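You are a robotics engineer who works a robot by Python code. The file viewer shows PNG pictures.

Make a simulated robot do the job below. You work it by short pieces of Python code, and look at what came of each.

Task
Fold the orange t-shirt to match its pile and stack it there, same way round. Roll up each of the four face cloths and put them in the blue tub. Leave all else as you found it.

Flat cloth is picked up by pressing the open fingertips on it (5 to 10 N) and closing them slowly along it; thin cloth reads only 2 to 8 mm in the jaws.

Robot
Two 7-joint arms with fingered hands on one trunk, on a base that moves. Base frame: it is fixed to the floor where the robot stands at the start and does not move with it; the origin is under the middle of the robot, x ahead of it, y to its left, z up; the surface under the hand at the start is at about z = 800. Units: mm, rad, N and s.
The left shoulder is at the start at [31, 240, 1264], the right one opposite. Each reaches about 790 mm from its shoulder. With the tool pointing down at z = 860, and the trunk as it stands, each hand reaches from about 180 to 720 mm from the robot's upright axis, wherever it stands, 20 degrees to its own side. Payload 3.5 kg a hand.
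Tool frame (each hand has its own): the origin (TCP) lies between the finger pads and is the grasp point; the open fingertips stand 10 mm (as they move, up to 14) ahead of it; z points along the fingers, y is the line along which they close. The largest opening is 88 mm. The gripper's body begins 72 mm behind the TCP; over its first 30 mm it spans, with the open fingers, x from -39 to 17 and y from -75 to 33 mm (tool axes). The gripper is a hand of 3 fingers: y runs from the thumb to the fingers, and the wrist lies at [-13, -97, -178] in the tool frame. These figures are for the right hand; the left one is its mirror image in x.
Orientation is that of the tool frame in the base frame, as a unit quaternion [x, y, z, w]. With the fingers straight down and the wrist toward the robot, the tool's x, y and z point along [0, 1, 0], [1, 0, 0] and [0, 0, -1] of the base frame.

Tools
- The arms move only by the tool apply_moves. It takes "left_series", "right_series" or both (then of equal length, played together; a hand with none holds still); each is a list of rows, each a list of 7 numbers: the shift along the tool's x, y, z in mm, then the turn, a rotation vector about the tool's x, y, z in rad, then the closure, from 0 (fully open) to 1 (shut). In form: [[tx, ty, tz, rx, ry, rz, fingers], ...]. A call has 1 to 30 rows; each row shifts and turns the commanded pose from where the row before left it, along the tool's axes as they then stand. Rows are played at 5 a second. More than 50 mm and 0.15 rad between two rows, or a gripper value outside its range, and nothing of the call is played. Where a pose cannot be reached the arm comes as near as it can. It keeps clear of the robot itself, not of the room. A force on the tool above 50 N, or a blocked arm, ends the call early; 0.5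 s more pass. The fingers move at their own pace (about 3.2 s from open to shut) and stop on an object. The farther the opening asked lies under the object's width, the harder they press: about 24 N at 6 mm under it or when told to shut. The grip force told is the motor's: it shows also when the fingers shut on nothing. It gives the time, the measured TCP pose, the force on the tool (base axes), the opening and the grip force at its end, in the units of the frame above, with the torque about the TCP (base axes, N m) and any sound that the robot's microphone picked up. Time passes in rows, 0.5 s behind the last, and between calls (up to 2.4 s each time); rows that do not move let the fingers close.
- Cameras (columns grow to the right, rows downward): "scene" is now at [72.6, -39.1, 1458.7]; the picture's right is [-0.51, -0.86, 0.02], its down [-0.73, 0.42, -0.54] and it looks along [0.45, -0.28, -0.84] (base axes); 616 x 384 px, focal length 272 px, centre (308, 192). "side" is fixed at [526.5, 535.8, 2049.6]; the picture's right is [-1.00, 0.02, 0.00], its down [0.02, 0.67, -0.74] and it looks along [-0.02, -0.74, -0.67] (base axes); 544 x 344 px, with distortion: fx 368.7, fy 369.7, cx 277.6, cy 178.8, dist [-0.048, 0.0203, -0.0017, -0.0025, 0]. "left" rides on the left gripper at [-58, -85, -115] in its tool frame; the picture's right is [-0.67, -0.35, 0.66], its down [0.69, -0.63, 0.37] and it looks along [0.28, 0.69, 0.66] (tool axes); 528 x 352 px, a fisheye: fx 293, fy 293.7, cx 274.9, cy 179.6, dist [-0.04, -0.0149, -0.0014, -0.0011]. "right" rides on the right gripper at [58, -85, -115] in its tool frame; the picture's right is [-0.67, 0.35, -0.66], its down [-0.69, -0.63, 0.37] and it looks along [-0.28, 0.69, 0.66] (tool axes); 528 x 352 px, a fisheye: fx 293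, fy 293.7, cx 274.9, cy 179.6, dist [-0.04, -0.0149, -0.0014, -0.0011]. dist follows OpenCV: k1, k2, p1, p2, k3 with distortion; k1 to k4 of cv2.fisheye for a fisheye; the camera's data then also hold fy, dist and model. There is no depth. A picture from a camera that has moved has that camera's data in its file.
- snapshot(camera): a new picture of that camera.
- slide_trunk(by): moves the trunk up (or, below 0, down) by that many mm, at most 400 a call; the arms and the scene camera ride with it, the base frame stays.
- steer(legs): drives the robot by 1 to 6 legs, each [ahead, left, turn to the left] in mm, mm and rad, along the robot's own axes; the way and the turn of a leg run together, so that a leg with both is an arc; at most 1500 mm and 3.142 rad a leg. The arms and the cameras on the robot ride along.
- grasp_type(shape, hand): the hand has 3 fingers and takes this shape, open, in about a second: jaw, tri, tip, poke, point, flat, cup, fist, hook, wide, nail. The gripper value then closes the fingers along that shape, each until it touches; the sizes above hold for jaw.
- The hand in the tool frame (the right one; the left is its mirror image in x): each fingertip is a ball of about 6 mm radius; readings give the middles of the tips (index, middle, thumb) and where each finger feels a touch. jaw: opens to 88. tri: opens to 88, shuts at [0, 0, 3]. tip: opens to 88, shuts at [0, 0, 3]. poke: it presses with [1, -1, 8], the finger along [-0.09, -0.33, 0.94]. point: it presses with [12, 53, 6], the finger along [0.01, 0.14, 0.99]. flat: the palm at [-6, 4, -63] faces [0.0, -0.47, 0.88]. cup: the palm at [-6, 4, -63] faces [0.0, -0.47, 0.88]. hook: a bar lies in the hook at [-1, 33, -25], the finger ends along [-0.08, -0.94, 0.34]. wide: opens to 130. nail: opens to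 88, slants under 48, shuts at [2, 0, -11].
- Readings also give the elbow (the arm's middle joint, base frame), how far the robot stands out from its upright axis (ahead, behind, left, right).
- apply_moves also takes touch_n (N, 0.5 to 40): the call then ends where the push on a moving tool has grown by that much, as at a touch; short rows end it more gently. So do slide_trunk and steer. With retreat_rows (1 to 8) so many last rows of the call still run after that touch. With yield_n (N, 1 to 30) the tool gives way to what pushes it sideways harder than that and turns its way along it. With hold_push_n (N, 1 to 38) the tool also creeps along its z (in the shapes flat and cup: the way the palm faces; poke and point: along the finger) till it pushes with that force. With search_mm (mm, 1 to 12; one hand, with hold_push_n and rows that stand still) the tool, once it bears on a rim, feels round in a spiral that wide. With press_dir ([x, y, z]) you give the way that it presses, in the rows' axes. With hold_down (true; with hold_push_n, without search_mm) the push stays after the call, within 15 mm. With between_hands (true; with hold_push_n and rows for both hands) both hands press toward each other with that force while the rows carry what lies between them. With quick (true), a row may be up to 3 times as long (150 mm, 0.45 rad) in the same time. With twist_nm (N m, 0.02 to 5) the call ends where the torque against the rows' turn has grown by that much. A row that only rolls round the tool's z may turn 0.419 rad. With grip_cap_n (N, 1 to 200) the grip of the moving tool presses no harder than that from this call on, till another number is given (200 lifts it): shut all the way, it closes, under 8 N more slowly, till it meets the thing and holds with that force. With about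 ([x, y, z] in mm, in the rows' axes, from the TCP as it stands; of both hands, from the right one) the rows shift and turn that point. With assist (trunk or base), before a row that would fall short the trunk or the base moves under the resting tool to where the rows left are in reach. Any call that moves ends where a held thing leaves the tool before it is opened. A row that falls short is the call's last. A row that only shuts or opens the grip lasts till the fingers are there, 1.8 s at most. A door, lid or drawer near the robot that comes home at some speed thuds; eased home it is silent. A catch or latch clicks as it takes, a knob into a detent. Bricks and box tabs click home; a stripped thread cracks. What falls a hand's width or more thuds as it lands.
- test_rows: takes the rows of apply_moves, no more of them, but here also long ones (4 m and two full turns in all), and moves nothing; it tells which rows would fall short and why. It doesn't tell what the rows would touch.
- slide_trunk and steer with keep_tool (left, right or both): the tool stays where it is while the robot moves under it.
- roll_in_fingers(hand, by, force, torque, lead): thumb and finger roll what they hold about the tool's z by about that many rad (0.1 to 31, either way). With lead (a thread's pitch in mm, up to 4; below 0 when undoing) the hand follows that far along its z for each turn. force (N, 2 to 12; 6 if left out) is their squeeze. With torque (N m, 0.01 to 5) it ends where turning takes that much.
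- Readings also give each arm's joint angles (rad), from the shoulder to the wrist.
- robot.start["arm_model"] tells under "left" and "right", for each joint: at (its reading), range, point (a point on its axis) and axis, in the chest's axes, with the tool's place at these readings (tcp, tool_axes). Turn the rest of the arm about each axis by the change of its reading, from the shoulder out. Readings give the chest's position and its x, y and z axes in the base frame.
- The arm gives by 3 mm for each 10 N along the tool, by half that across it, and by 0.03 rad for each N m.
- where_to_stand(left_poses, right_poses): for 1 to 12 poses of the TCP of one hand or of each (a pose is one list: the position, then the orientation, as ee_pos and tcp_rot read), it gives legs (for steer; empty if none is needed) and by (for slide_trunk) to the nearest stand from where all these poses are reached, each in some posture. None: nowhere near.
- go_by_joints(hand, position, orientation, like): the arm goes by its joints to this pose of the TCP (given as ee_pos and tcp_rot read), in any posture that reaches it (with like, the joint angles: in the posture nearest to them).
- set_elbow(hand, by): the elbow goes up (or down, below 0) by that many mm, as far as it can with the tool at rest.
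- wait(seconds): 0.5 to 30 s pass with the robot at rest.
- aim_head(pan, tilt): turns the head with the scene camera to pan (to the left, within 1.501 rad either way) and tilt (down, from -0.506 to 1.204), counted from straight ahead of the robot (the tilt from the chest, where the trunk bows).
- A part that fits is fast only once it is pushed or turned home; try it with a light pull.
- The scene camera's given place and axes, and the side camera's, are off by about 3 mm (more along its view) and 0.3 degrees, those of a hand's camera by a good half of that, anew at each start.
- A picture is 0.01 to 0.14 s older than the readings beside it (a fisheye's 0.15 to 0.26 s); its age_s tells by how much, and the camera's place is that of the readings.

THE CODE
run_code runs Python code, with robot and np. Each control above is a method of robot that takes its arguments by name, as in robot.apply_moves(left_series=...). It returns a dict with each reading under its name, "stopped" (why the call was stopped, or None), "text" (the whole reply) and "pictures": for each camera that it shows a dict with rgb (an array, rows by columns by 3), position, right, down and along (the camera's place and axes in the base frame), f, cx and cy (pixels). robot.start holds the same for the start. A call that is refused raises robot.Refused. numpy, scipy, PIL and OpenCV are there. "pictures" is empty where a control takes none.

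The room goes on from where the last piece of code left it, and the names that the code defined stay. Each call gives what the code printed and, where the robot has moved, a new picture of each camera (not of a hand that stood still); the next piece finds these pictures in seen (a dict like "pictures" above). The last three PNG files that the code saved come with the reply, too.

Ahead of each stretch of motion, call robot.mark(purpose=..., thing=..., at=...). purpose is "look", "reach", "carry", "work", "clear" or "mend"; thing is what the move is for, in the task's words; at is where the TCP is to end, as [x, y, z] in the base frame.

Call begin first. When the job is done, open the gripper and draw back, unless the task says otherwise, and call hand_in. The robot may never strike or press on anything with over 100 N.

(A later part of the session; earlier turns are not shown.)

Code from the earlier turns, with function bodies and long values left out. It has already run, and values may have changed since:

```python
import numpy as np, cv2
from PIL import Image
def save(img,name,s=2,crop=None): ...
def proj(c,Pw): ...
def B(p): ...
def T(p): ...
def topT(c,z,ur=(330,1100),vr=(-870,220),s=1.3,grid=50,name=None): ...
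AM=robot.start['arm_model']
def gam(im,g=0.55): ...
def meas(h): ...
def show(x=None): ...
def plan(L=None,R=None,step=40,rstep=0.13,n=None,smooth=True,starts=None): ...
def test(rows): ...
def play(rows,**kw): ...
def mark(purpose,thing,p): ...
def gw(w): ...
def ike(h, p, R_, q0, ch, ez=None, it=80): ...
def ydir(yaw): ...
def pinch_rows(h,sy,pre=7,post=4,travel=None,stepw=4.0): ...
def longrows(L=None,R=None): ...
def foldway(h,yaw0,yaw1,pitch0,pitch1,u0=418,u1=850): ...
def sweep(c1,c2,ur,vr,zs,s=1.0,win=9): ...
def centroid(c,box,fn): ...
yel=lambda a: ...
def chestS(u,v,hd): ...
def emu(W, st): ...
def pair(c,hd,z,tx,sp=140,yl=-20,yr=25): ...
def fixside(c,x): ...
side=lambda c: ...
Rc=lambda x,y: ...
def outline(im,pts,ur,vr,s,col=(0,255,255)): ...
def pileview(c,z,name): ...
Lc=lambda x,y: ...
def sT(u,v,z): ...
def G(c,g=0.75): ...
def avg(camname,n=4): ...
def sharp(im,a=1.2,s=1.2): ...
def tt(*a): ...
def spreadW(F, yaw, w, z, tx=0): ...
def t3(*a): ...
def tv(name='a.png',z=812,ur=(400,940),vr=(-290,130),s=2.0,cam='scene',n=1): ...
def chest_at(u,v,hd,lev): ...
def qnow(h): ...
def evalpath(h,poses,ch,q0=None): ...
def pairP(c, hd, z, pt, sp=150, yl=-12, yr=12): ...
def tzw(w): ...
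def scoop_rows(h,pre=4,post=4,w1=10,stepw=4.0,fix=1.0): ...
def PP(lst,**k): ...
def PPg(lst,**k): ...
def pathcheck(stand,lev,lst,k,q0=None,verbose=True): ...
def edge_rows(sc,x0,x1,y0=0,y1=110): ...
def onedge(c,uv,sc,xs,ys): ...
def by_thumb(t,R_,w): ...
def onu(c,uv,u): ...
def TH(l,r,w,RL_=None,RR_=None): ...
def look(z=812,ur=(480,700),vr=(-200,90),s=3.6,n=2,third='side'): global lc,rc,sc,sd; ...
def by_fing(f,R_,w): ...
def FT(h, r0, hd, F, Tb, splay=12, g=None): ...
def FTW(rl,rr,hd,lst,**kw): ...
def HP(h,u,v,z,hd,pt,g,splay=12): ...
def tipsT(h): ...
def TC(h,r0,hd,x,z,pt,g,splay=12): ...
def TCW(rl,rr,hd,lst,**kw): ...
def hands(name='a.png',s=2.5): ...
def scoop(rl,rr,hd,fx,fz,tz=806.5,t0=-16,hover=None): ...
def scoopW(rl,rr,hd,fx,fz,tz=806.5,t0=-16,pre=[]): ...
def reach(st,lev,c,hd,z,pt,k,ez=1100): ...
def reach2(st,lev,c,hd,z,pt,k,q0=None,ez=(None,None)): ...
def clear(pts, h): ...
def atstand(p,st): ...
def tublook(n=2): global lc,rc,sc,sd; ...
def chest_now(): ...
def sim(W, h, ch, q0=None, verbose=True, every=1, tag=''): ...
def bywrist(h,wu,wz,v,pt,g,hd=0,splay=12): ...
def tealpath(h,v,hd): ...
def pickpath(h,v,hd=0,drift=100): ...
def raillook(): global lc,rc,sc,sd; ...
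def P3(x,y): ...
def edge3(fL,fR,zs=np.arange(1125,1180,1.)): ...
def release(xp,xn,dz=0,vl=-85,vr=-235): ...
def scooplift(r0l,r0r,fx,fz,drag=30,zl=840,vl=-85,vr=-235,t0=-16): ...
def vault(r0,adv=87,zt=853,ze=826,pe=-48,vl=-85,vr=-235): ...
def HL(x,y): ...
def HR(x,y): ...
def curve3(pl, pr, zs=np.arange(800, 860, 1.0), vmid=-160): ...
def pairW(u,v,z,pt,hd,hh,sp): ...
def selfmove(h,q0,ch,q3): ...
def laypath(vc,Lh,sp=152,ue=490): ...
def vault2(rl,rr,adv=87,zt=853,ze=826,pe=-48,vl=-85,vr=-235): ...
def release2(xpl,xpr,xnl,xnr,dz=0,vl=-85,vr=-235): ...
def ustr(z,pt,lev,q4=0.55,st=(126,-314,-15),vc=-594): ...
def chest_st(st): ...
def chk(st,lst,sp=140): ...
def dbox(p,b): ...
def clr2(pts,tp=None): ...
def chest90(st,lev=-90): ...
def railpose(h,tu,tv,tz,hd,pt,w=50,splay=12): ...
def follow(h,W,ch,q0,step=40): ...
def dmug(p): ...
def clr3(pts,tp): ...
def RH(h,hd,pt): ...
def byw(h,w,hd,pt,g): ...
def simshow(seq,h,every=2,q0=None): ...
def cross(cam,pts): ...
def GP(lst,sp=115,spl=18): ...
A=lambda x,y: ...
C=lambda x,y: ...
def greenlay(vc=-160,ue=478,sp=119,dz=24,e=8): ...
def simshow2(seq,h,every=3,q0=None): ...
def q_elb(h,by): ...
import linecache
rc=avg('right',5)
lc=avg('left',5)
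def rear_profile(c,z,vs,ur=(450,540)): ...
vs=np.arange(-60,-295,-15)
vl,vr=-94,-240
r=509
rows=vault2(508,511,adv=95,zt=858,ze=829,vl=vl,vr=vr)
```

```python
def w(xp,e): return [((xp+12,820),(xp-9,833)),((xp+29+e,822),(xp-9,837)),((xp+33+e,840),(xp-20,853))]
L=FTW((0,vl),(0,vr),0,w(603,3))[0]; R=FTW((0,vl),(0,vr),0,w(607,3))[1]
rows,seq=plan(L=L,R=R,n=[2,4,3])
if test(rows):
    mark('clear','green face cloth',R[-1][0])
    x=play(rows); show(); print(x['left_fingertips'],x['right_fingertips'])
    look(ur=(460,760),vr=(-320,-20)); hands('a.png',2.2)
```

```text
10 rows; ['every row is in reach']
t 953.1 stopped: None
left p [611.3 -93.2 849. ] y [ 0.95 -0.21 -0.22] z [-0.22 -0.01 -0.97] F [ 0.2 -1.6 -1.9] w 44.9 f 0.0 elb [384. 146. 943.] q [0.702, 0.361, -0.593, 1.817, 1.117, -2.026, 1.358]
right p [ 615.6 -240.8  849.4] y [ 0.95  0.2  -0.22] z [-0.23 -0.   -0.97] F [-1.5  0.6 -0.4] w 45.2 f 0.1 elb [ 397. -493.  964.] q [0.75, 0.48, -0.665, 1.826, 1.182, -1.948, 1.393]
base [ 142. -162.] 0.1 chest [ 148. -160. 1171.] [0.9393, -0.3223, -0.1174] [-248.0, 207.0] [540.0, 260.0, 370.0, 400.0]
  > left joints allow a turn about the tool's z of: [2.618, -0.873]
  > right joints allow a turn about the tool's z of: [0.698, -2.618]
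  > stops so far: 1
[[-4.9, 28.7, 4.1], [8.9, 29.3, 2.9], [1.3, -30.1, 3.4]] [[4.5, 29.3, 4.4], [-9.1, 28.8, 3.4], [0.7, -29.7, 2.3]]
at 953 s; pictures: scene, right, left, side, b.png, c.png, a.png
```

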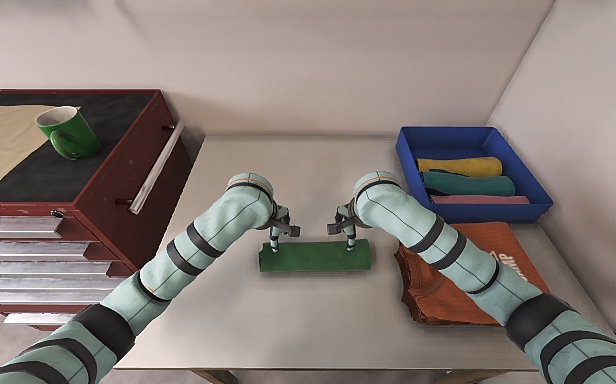

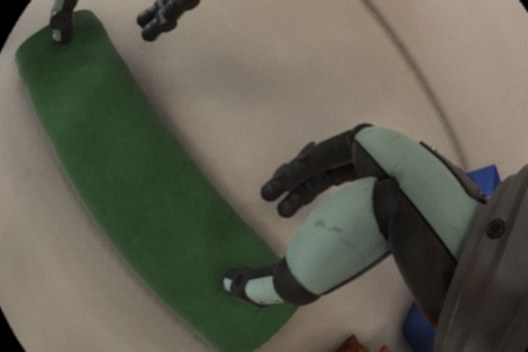

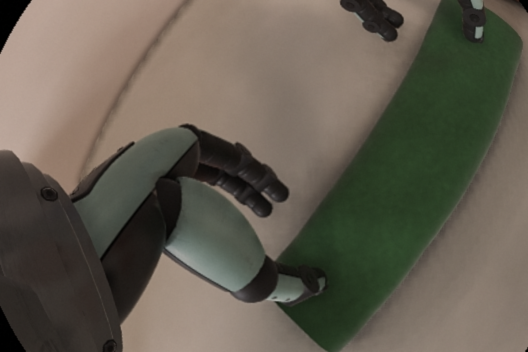

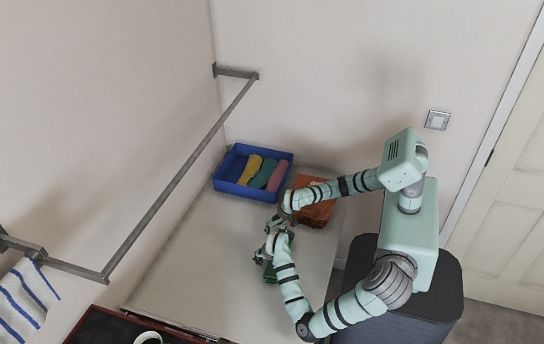

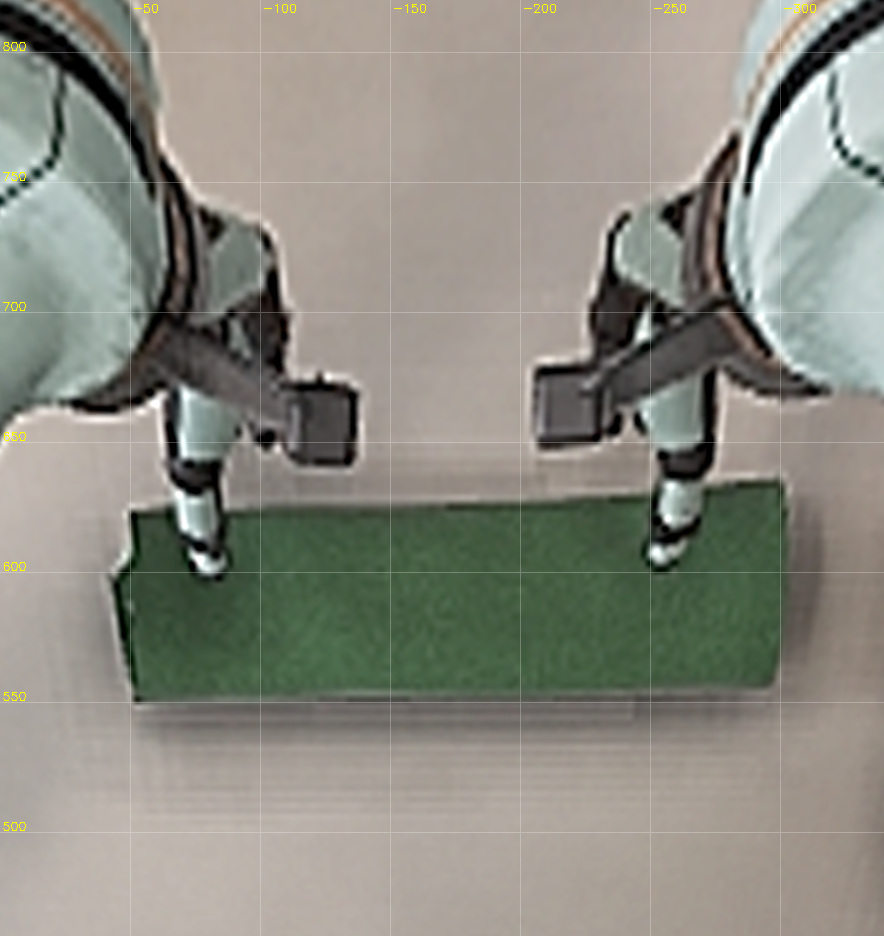

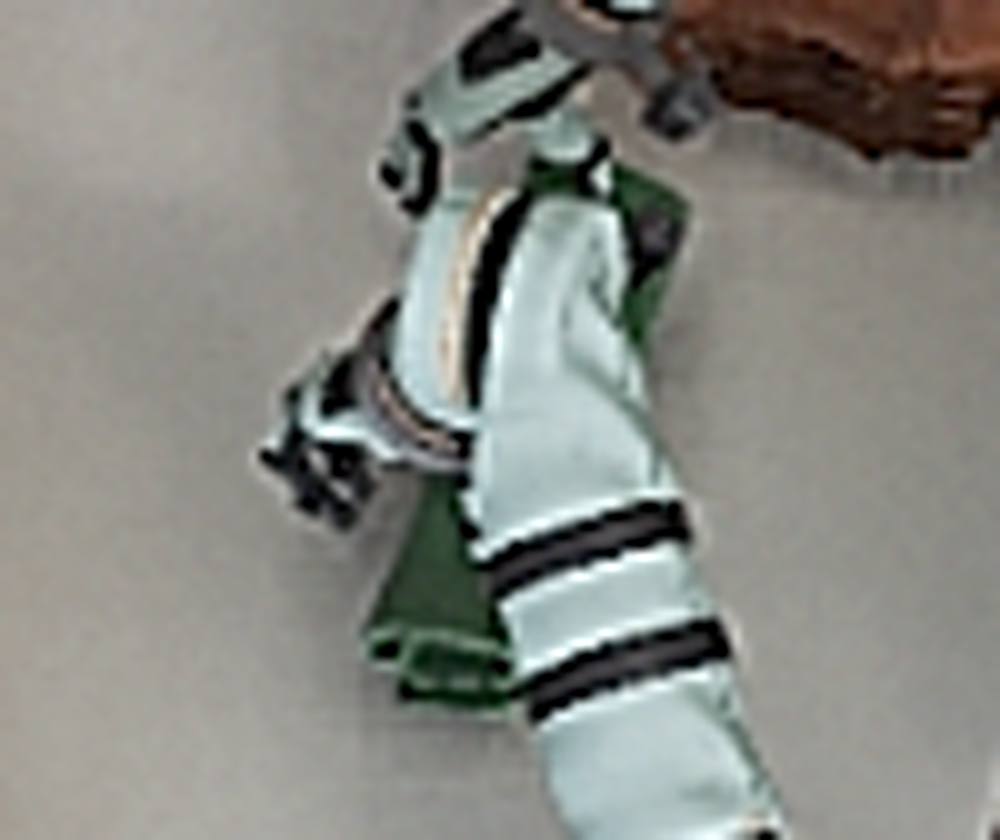

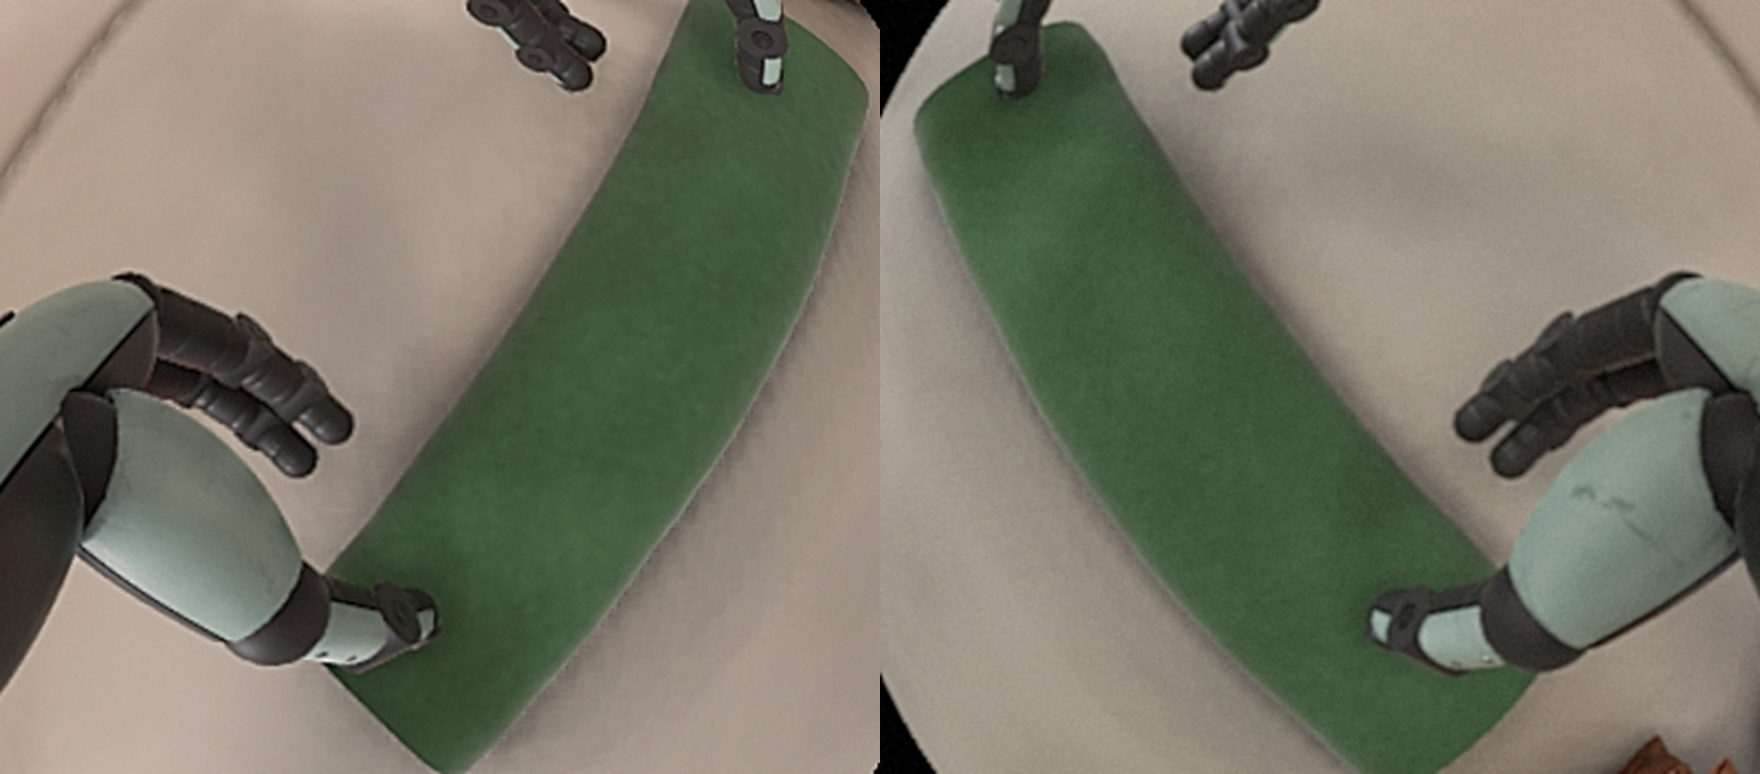

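```python
ims=[]
for c in (lc,rc):
    d=dict(c); d['rgb']=gam(sharp(c['rgb']),0.7); ims.append(topT(d,814,(520,660),(-320,-30),3.0,grid=20))
Image.fromarray(np.hstack(ims).astype(np.uint8)).save('a.png')
print(T(lc['position']),T(rc['position']))
sc=avg('scene',5); sd=avg('side',5)
d=dict(sc); d['rgb']=gam(sharp(sc['rgb'],.6),0.7); a=topT(d,880,(670,1040),(-780,-420),1.7,grid=50); b=topT(d,822,(670,1040),(-780,-420),1.7,grid=50)
d=side(sd); d=dict(d); d['rgb']=gam(sharp(sd['rgb']),0.7); c_=topT(d,822,(670,1040),(-780,-420),1.7,grid=50)
Image.fromarray(np.hstack([a,b,c_]).astype(np.uint8)).save('b.png')
q=proj(side(sd),B([850,-595,850])).round().astype(int); save(gam(sharp(sd['rgb']),0.7),'c.png',10,(q[0]-55,q[1]-40,q[0]+55,q[1]+40))
```

```text
[ 544.34150722 -131.9454566   982.8       ] [ 548.15847961 -201.95031873  983.1       ]
at 953 s; pictures: a.png, b.png, c.png
```

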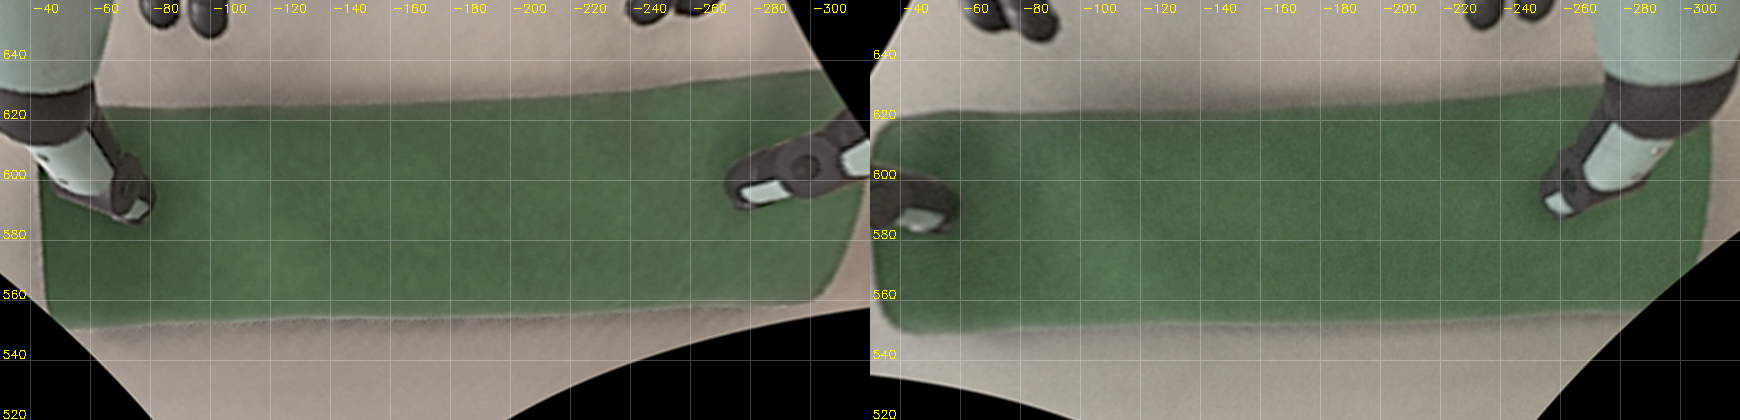

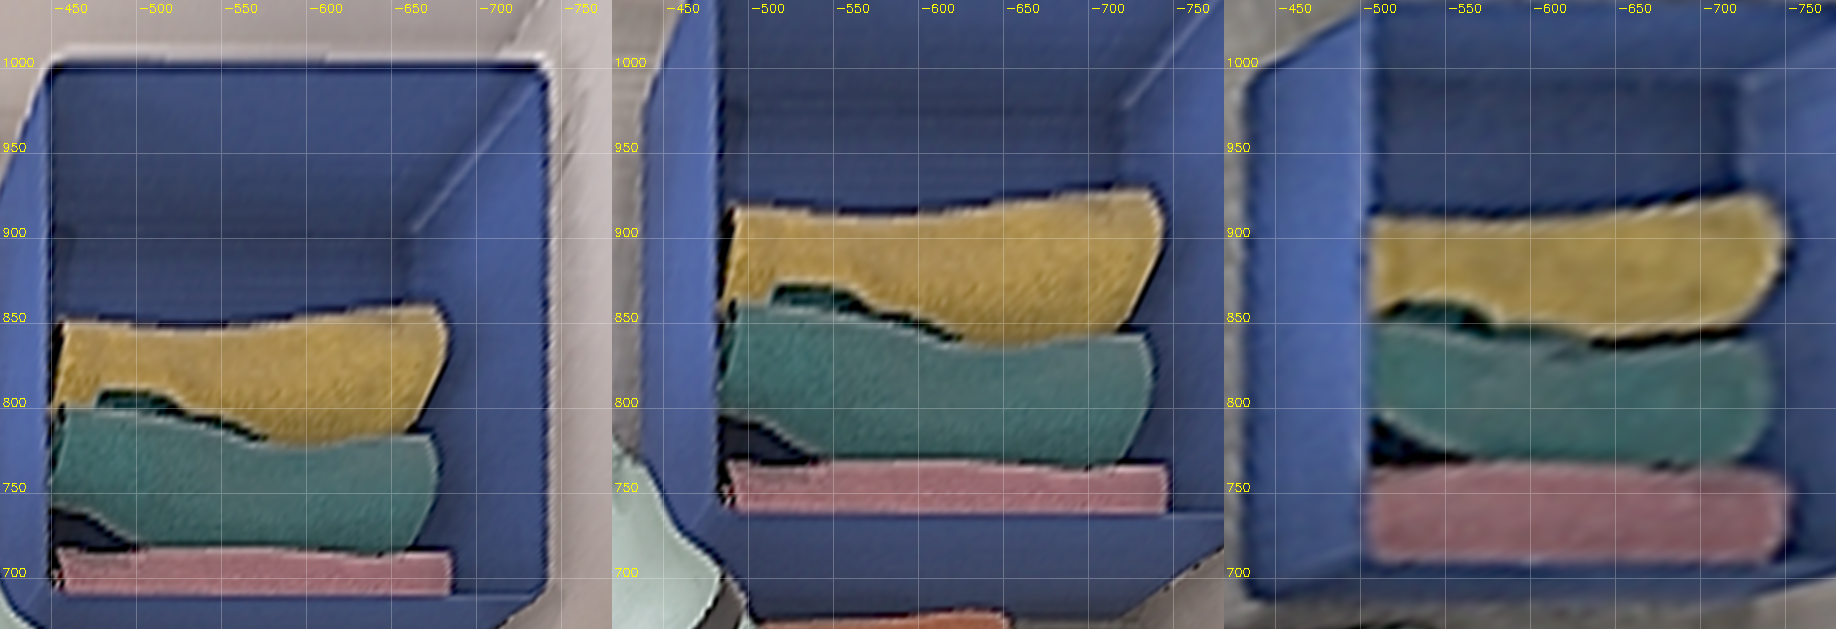

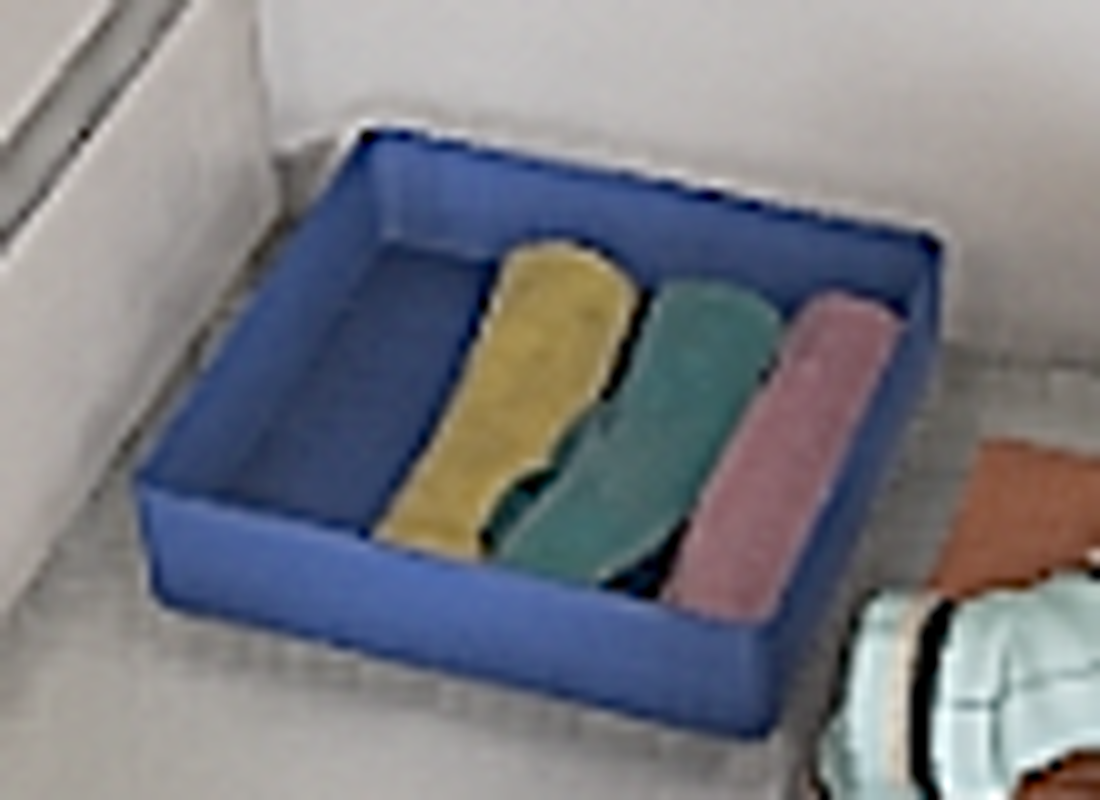

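```python
def chest2(st,lev):
    p,Rc=chest_at(*st,lev); return p-7*ydir(st[2]),Rc
def ik2(st,lev,c,z,pt,sp=138,q0=None,ez=(None,None),hd=0):
    ch=chest2(st,lev); out=[]
    for i,h in enumerate(('left','right')):
        p,R_,g=pairP(c,hd,z,pt,sp=sp)[i]
        q,e,pts=ike(h,p,R_,(q0 or {}).get(h,qnow(h)),ch,ez[i],it=50); out.append((e,q,pts))
    return out
def umax(st,lev,z,pt,q4=0.35,vc=-594):
    lo,hi=780,1080
    for _ in range(8):
        m=(lo+hi)/2; o=ik2(st,lev,(m,vc),z,pt)
        if o[0][0]<2 and o[1][0]<2 and min(o[0][1][3],o[1][1][3])>q4: lo=m
        else: hi=m
    return lo,ik2(st,lev,(lo,vc),z,pt)
st=(122,-308,-15.3)
for lev in (-200,-230,-260):
    for z,pt in [(950,30),(950,20),(880,30),(880,20),(825,30),(825,20),(825,12)]:
        m,o=umax(st,lev,z,pt)
        print(lev,z,pt,'u %.0f'%m,' | '.join('q4 %.2f elb %s %s'%(q[3],pts[3].round(0),clear(pts,h)) for (e,q,pts),h in zip(o,('left','right'))))
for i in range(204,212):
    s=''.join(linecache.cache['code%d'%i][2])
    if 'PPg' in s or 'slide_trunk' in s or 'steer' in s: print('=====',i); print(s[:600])
```

```text
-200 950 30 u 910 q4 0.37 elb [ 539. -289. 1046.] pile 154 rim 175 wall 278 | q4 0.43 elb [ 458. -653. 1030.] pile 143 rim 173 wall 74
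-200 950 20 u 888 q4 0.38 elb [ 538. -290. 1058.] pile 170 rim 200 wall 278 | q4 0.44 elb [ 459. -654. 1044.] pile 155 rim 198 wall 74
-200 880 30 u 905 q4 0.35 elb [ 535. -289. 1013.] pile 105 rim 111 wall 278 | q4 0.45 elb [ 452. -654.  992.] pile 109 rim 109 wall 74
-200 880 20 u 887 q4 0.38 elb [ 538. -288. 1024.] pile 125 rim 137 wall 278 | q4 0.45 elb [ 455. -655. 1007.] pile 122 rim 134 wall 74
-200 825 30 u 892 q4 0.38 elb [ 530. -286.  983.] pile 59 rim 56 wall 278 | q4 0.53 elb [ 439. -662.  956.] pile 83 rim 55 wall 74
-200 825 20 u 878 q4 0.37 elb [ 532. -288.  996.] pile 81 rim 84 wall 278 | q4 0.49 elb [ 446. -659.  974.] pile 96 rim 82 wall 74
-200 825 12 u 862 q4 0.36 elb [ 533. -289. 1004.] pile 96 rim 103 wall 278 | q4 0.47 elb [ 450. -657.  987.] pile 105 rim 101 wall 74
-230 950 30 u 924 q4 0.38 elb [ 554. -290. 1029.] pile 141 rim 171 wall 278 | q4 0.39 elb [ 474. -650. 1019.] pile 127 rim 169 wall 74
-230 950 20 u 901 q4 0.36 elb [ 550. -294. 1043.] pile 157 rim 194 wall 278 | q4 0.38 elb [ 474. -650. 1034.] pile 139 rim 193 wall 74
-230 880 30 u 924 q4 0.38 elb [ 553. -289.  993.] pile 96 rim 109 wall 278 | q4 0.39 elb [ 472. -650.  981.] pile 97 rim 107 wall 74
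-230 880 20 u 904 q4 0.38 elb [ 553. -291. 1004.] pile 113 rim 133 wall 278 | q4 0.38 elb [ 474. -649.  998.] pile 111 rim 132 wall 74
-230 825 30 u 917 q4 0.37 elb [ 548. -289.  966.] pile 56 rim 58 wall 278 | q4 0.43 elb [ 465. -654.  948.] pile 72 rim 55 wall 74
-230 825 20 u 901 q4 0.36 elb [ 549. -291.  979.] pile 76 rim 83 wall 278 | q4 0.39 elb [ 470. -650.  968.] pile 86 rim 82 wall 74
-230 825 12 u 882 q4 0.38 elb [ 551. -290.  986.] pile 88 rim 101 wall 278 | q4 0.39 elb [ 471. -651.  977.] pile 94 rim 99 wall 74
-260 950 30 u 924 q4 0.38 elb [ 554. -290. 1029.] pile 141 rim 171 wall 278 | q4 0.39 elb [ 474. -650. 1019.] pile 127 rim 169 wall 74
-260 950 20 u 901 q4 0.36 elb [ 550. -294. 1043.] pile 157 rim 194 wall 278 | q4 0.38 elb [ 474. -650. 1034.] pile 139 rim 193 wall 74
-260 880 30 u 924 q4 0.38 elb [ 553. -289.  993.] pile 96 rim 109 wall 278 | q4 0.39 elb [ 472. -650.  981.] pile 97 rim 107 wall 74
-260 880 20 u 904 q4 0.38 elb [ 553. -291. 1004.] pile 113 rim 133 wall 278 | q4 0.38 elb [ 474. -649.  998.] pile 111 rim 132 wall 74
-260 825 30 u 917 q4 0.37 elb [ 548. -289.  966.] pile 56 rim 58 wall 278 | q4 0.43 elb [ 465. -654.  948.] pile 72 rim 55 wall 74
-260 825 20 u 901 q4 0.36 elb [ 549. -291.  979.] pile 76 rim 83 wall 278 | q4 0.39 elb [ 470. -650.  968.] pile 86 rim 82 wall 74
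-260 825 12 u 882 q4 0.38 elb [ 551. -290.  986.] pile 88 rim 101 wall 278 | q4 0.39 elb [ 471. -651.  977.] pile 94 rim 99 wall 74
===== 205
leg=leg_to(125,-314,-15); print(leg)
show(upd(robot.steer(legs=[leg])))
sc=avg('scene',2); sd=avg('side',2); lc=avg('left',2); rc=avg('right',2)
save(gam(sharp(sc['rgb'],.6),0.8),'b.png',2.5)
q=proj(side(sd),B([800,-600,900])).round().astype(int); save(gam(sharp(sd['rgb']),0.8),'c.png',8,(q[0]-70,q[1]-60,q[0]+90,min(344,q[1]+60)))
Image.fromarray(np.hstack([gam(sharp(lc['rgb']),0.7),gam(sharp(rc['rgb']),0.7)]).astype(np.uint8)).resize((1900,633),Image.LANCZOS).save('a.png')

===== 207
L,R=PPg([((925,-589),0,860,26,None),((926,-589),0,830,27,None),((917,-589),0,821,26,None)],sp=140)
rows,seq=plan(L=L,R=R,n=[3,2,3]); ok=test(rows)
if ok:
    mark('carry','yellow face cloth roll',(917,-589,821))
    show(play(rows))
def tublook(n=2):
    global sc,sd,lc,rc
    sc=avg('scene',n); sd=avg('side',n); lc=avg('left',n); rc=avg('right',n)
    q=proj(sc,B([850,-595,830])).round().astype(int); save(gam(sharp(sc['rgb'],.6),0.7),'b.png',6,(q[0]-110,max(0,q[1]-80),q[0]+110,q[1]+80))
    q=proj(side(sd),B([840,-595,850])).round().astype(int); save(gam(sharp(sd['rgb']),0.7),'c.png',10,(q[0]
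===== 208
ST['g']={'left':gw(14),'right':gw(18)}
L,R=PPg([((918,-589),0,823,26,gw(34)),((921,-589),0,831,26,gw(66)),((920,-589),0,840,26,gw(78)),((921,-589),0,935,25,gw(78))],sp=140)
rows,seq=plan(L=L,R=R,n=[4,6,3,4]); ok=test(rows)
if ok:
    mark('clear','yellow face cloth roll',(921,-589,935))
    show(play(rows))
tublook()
at 953 s; pictures: none, as the robot has not moved
```

```python
def ik3(st,lev,c,z,pt,sp=140,yl=-12,yr=12,q0=None,hd=0):
    ch=chest2(st,lev); out=[]
    for i,h in enumerate(('left','right')):
        p,R_,g=pairP(c,hd,z,pt,sp=sp,yl=yl,yr=yr)[i]
        q,e,pts=ike(h,p,R_,(q0 or {}).get(h,qnow(h)),ch,None,it=50); out.append((e,q,pts))
    return out
def umax3(st,lev,z,pt,q4=0.35,vc=-594,**k):
    lo,hi=860,1020
    for _ in range(7):
        m=(lo+hi)/2; o=ik3(st,lev,(m,vc),z,pt,**k)
        if o[0][0]<2 and o[1][0]<2 and min(o[0][1][3],o[1][1][3])>q4: lo=m
        else: hi=m
    return lo,ik3(st,lev,(lo,vc),z,pt,**k)
for st in [(128,-360,-12),(130,-380,-10),(128,-380,-12),(132,-395,-9)]:
    for k in (dict(yl=-12,yr=12),dict(yl=-20,yr=3)):
        for z,pt in [(835,25)]:
            m,o=umax3(st,-230,z,pt,**k)
            print(st,k,z,pt,'u %.0f'%m,' | '.join('q4 %.2f sh %s elb %s wr %s %s'%(q[3],pts[1].round(0),pts[3].round(0),pts[5].round(0),clear(pts,h)) for (e,q,pts),h in zip(o,('left','right'))))
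print(AM['right']['range'])
```

```text
(128, -360, -12) {'yl': -12, 'yr': 12} 835 25 u 939 q4 0.37 sh [ 302. -156. 1019.] elb [ 560. -308.  977.] wr [ 780. -491.  957.] pile 75 rim 80 wall 279 | q4 0.45 sh [ 204. -613. 1017.] elb [ 493. -684.  961.] wr [ 780. -697.  957.] pile 101 rim 78 wall 73
(128, -360, -12) {'yl': -20, 'yr': 3} 835 25 u 942 q4 0.37 sh [ 302. -156. 1019.] elb [ 564. -301.  978.] wr [ 789. -479.  960.] pile 77 rim 81 wall 291 | q4 0.49 sh [ 204. -613. 1017.] elb [ 493. -684.  961.] wr [ 780. -682.  956.] pile 100 rim 77 wall 86
(130, -380, -10) {'yl': -12, 'yr': 12} 835 25 u 942 q4 0.39 sh [ 296. -170. 1019.] elb [ 559. -313.  976.] wr [ 784. -491.  957.] pile 75 rim 80 wall 279 | q4 0.63 sh [ 214. -631. 1016.] elb [ 497. -714.  947.] wr [ 784. -697.  957.] pile 111 rim 74 wall 56
(130, -380, -10) {'yl': -20, 'yr': 3} 835 25 u 946 q4 0.37 sh [ 296. -170. 1019.] elb [ 562. -308.  977.] wr [ 792. -479.  960.] pile 76 rim 81 wall 291 | q4 0.65 sh [ 215. -631. 1016.] elb [ 498. -712.  949.] wr [ 784. -682.  956.] pile 108 rim 74 wall 58
(128, -380, -12) {'yl': -12, 'yr': 12} 835 25 u 944 q4 0.55 sh [ 302. -175. 1017.] elb [ 572. -298.  962.] wr [ 785. -491.  957.] pile 66 rim 78 wall 279 | q4 0.39 sh [ 204. -633. 1017.] elb [ 498. -686.  968.] wr [ 785. -697.  957.] pile 109 rim 80 wall 73
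(128, -380, -12) {'yl': -20, 'yr': 3} 835 25 u 949 q4 0.52 sh [ 302. -175. 1018.] elb [ 575. -295.  966.] wr [ 795. -479.  960.] pile 69 rim 80 wall 291 | q4 0.38 sh [ 204. -633. 1018.] elb [ 500. -681.  971.] wr [ 786. -682.  956.] pile 103 rim 80 wall 88
(132, -395, -9) {'yl': -12, 'yr': 12} 835 25 u 949 q4 0.38 sh [ 295. -182. 1019.] elb [ 561. -319.  976.] wr [ 790. -491.  957.] pile 75 rim 80 wall 279 | q4 0.65 sh [ 221. -644. 1015.] elb [ 504. -724.  946.] wr [ 790. -697.  957.] pile 119 rim 74 wall 46
(132, -395, -9) {'yl': -20, 'yr': 3} 835 25 u 952 q4 0.35 sh [ 295. -182. 1019.] elb [ 563. -316.  979.] wr [ 799. -479.  960.] pile 78 rim 81 wall 291 | q4 0.67 sh [ 221. -644. 1016.] elb [ 506. -721.  948.] wr [ 790. -682.  956.] pile 113 rim 73 wall 49
[[-1.15192, 2.96706], [-0.40143, 2.56563], [-2.56563, 2.56563], [0.03491, 2.51327], [-2.86234, 2.86234], [-2.86234, 2.86234], [-3.00197, 3.00197]]
at 953 s; pictures: none, as the robot has not moved
```

```python
KS=dict(sp=140,yl=-18,yr=5)
c=(588,-171)
L,R=PPg([((600,-170),1,852,-3,gw(74)),((589,-171),2,843,2,gw(87)),(c,2,813.5,3,gw(87))],**KS)
rows,seq=plan(L=L,R=R,n=[4,3,4]); ok=test(rows)
simshow2(seq['left'],'left',4); simshow2(seq['right'],'right',4)
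if ok:
    mark('reach','green face cloth roll',R[-1][0])
    x=play(rows,grip_cap_n=8); show()
    look(ur=(460,760),vr=(-320,-20)); hands('a.png',2.2)
```

```text
11 rows; ['every row is in reach']
l 3 [ 599. -100.  852.] e0 m0.56 [ 0.6  0.4 -0.7  2.   0.9 -1.9  1.3] elb [368. 163. 933.] wr [ 519.  -59. 1034.] pile 322 rim 461 wall 711  133
l 7 [ 586. -101.  838.] e0 m0.50 [ 0.6  0.4 -0.7  2.   0.7 -1.8  1.3] elb [348. 171. 923.] wr [ 490.  -62. 1012.] pile 311 rim 465 wall 708  125
l 10 [ 586. -101.  814.] e0 m0.54 [ 0.5  0.4 -0.8  2.   0.6 -1.7  1.3] elb [340. 176. 920.] wr [487. -62. 987.] pile 302 rim 459 wall 708  100
r 3 [ 601. -240.  852.] e0 m0.53 [ 0.7  0.5 -0.7  2.   0.9 -2.   1.5] elb [ 376. -498.  947.] wr [ 516. -263. 1035.] pile 70 rim 286 wall 272  143
r 7 [ 591. -241.  838.] e0 m0.47 [ 0.6  0.5 -0.8  2.   0.8 -1.8  1.5] elb [ 358. -511.  940.] wr [ 489. -266. 1012.] pile 72 rim 297 wall 259  125
r 10 [ 590. -241.  814.] e0 m0.52 [ 0.6  0.5 -0.8  2.   0.7 -1.7  1.5] elb [ 351. -514.  937.] wr [ 487. -266.  986.] pile 65 rim 293 wall 256  100
t 956.4 stopped: None
left p [ 586.3 -101.2  813.2] y [ 0.96 -0.28  0.05] z [ 0.05  0.   -1.  ] F [-0.4 -0.9  0.9] w 87.6 f 0.0 elb [337. 174. 920.] q [0.532, 0.435, -0.771, 1.974, 0.644, -1.67, 1.25]
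right p [ 590.  -240.2  813.7] y [0.99 0.12 0.05] z [ 0.05  0.01 -1.  ] F [-0.5  1.4  0.5] w 85.8 f 0.0 elb [ 348. -513.  935.] q [0.572, 0.522, -0.829, 2.0, 0.656, -1.733, 1.504]
base [ 142. -162.] 0.1 chest [ 147. -160. 1171.] [0.9394, -0.3223, -0.1166] [-248.0, 207.0] [510.0, 260.0, 400.0, 420.0]
  > left joints allow a turn about the tool's z of: [4.538, -0.873]
  > right joints allow a turn about the tool's z of: [1.047, -5.236]
  > stops so far: 1
at 956 s; pictures: scene, right, left, side, b.png, c.png, a.png
```

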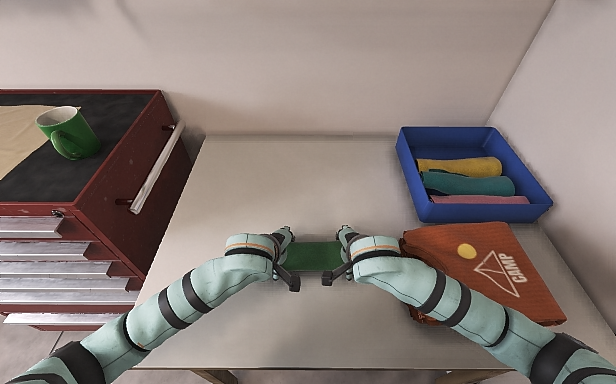

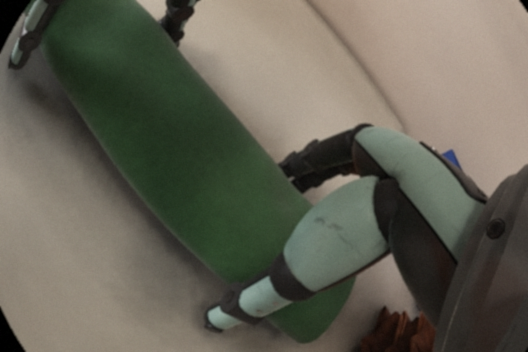

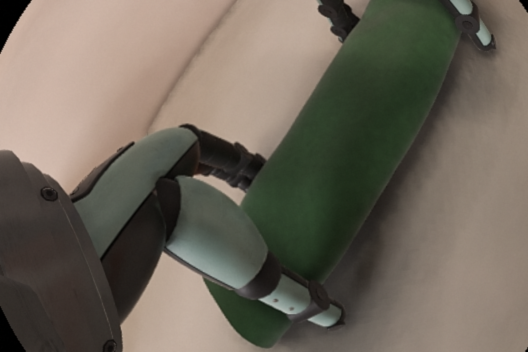

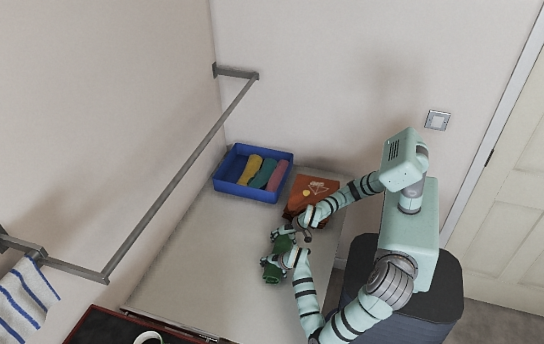

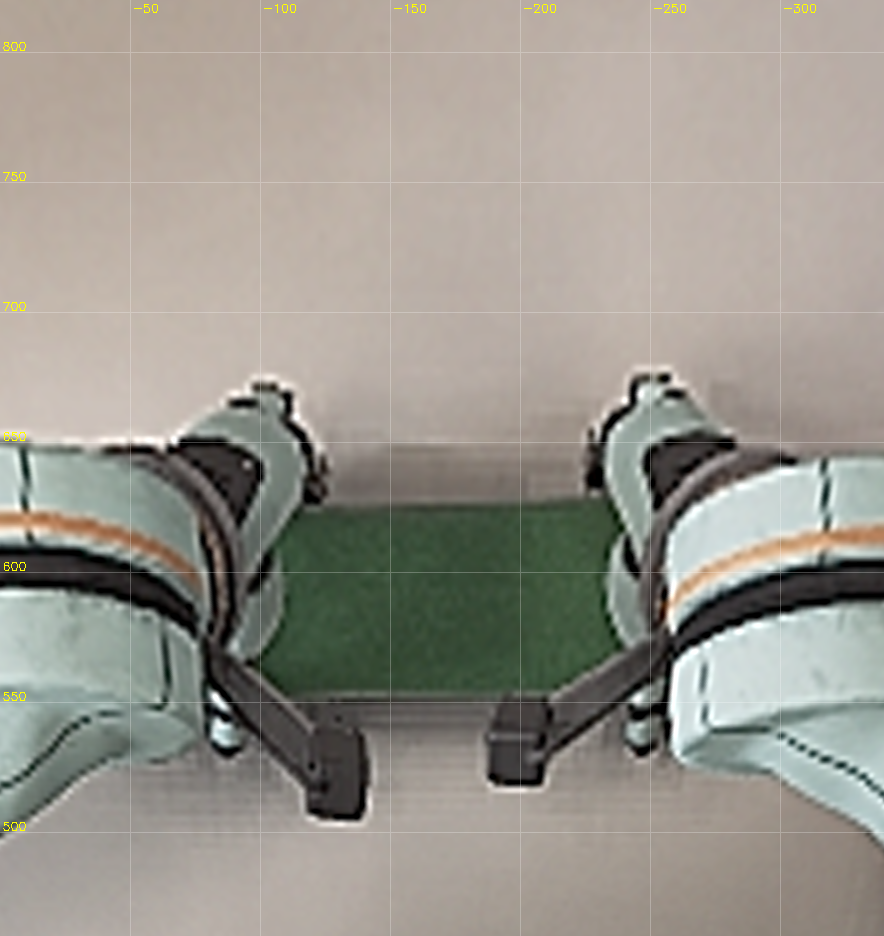

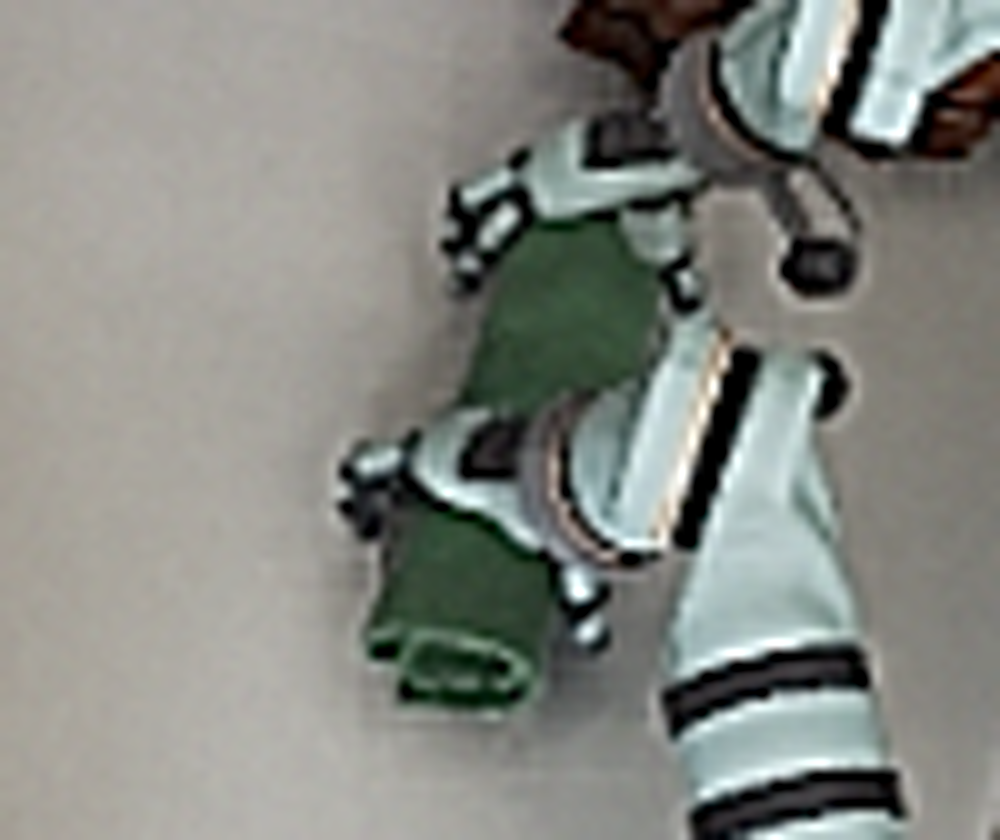

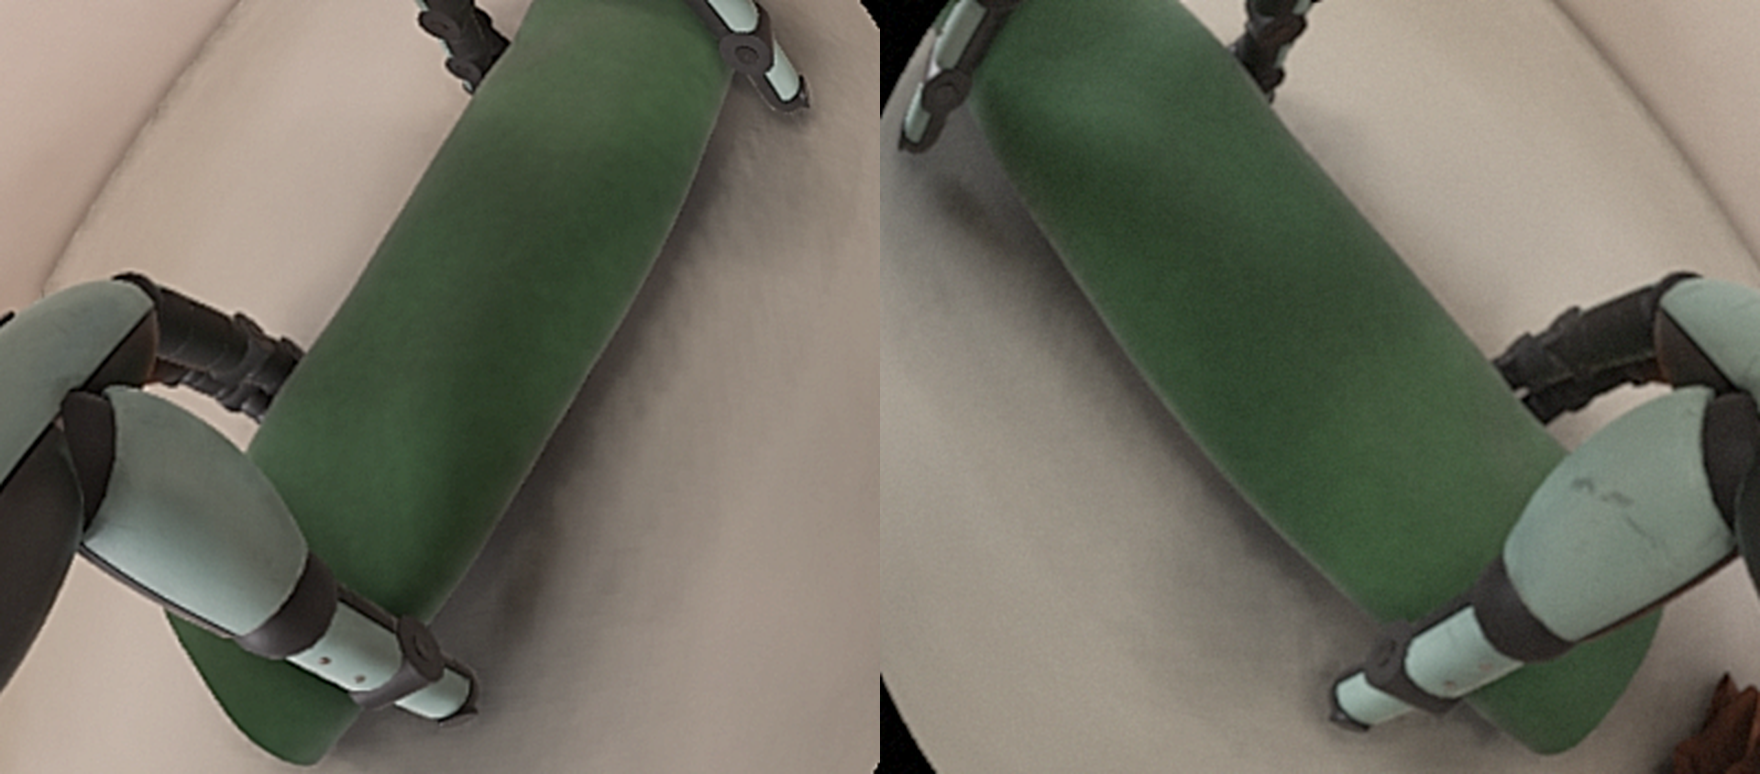

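```python
ws=[80,74,68,62,56,50,44,38,32,26,21,17,16,16]
rows={h:[[0,0,0,0,0,0,gw(w_)] for w_ in ws] for h in ('left','right')}
mark('reach','green face cloth roll',meas('right')[0])
x=play(rows); show(); print(x['left_fingertips'],x['right_fingertips'])
look(ur=(460,760),vr=(-320,-20)); hands('a.png',2.2)
```

```text
t 960.5 stopped: None
left p [ 586.3 -101.2  813.5] y [ 0.96 -0.28  0.05] z [ 0.05  0.   -1.  ] F [-0.1 -1.1  1.9] w 20.3 f 7.8 elb [337. 174. 920.] q [0.532, 0.435, -0.77, 1.976, 0.644, -1.67, 1.25]
right p [ 590.  -240.   814.3] y [0.99 0.12 0.05] z [ 0.05  0.01 -1.  ] F [-0.2  2.1  2. ] w 21.2 f 8.4 elb [ 348. -513.  935.] q [0.572, 0.522, -0.829, 2.002, 0.658, -1.735, 1.504]
base [ 142. -162.] 0.1 chest [ 147. -160. 1171.] [0.9395, -0.3223, -0.1164] [-248.0, 207.0] [500.0, 260.0, 400.0, 420.0]
  > left_mean force: [-0.63, -0.73, 1.17]
  > right_mean force: [0.03, 1.5, 0.69]
  > left joints allow a turn about the tool's z of: [4.538, -0.873]
  > right joints allow a turn about the tool's z of: [1.047, -5.236]
  > stops so far: 1
[[-5.2, 13.9, 1.5], [9.3, 14.9, 3.1], [-0.9, -10.0, 0.9]] [[5.2, 14.1, 3.6], [-9.2, 17.9, 3.0], [1.4, -14.4, 1.3]]
at 961 s; pictures: scene, right, left, side, b.png, c.png, a.png
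```

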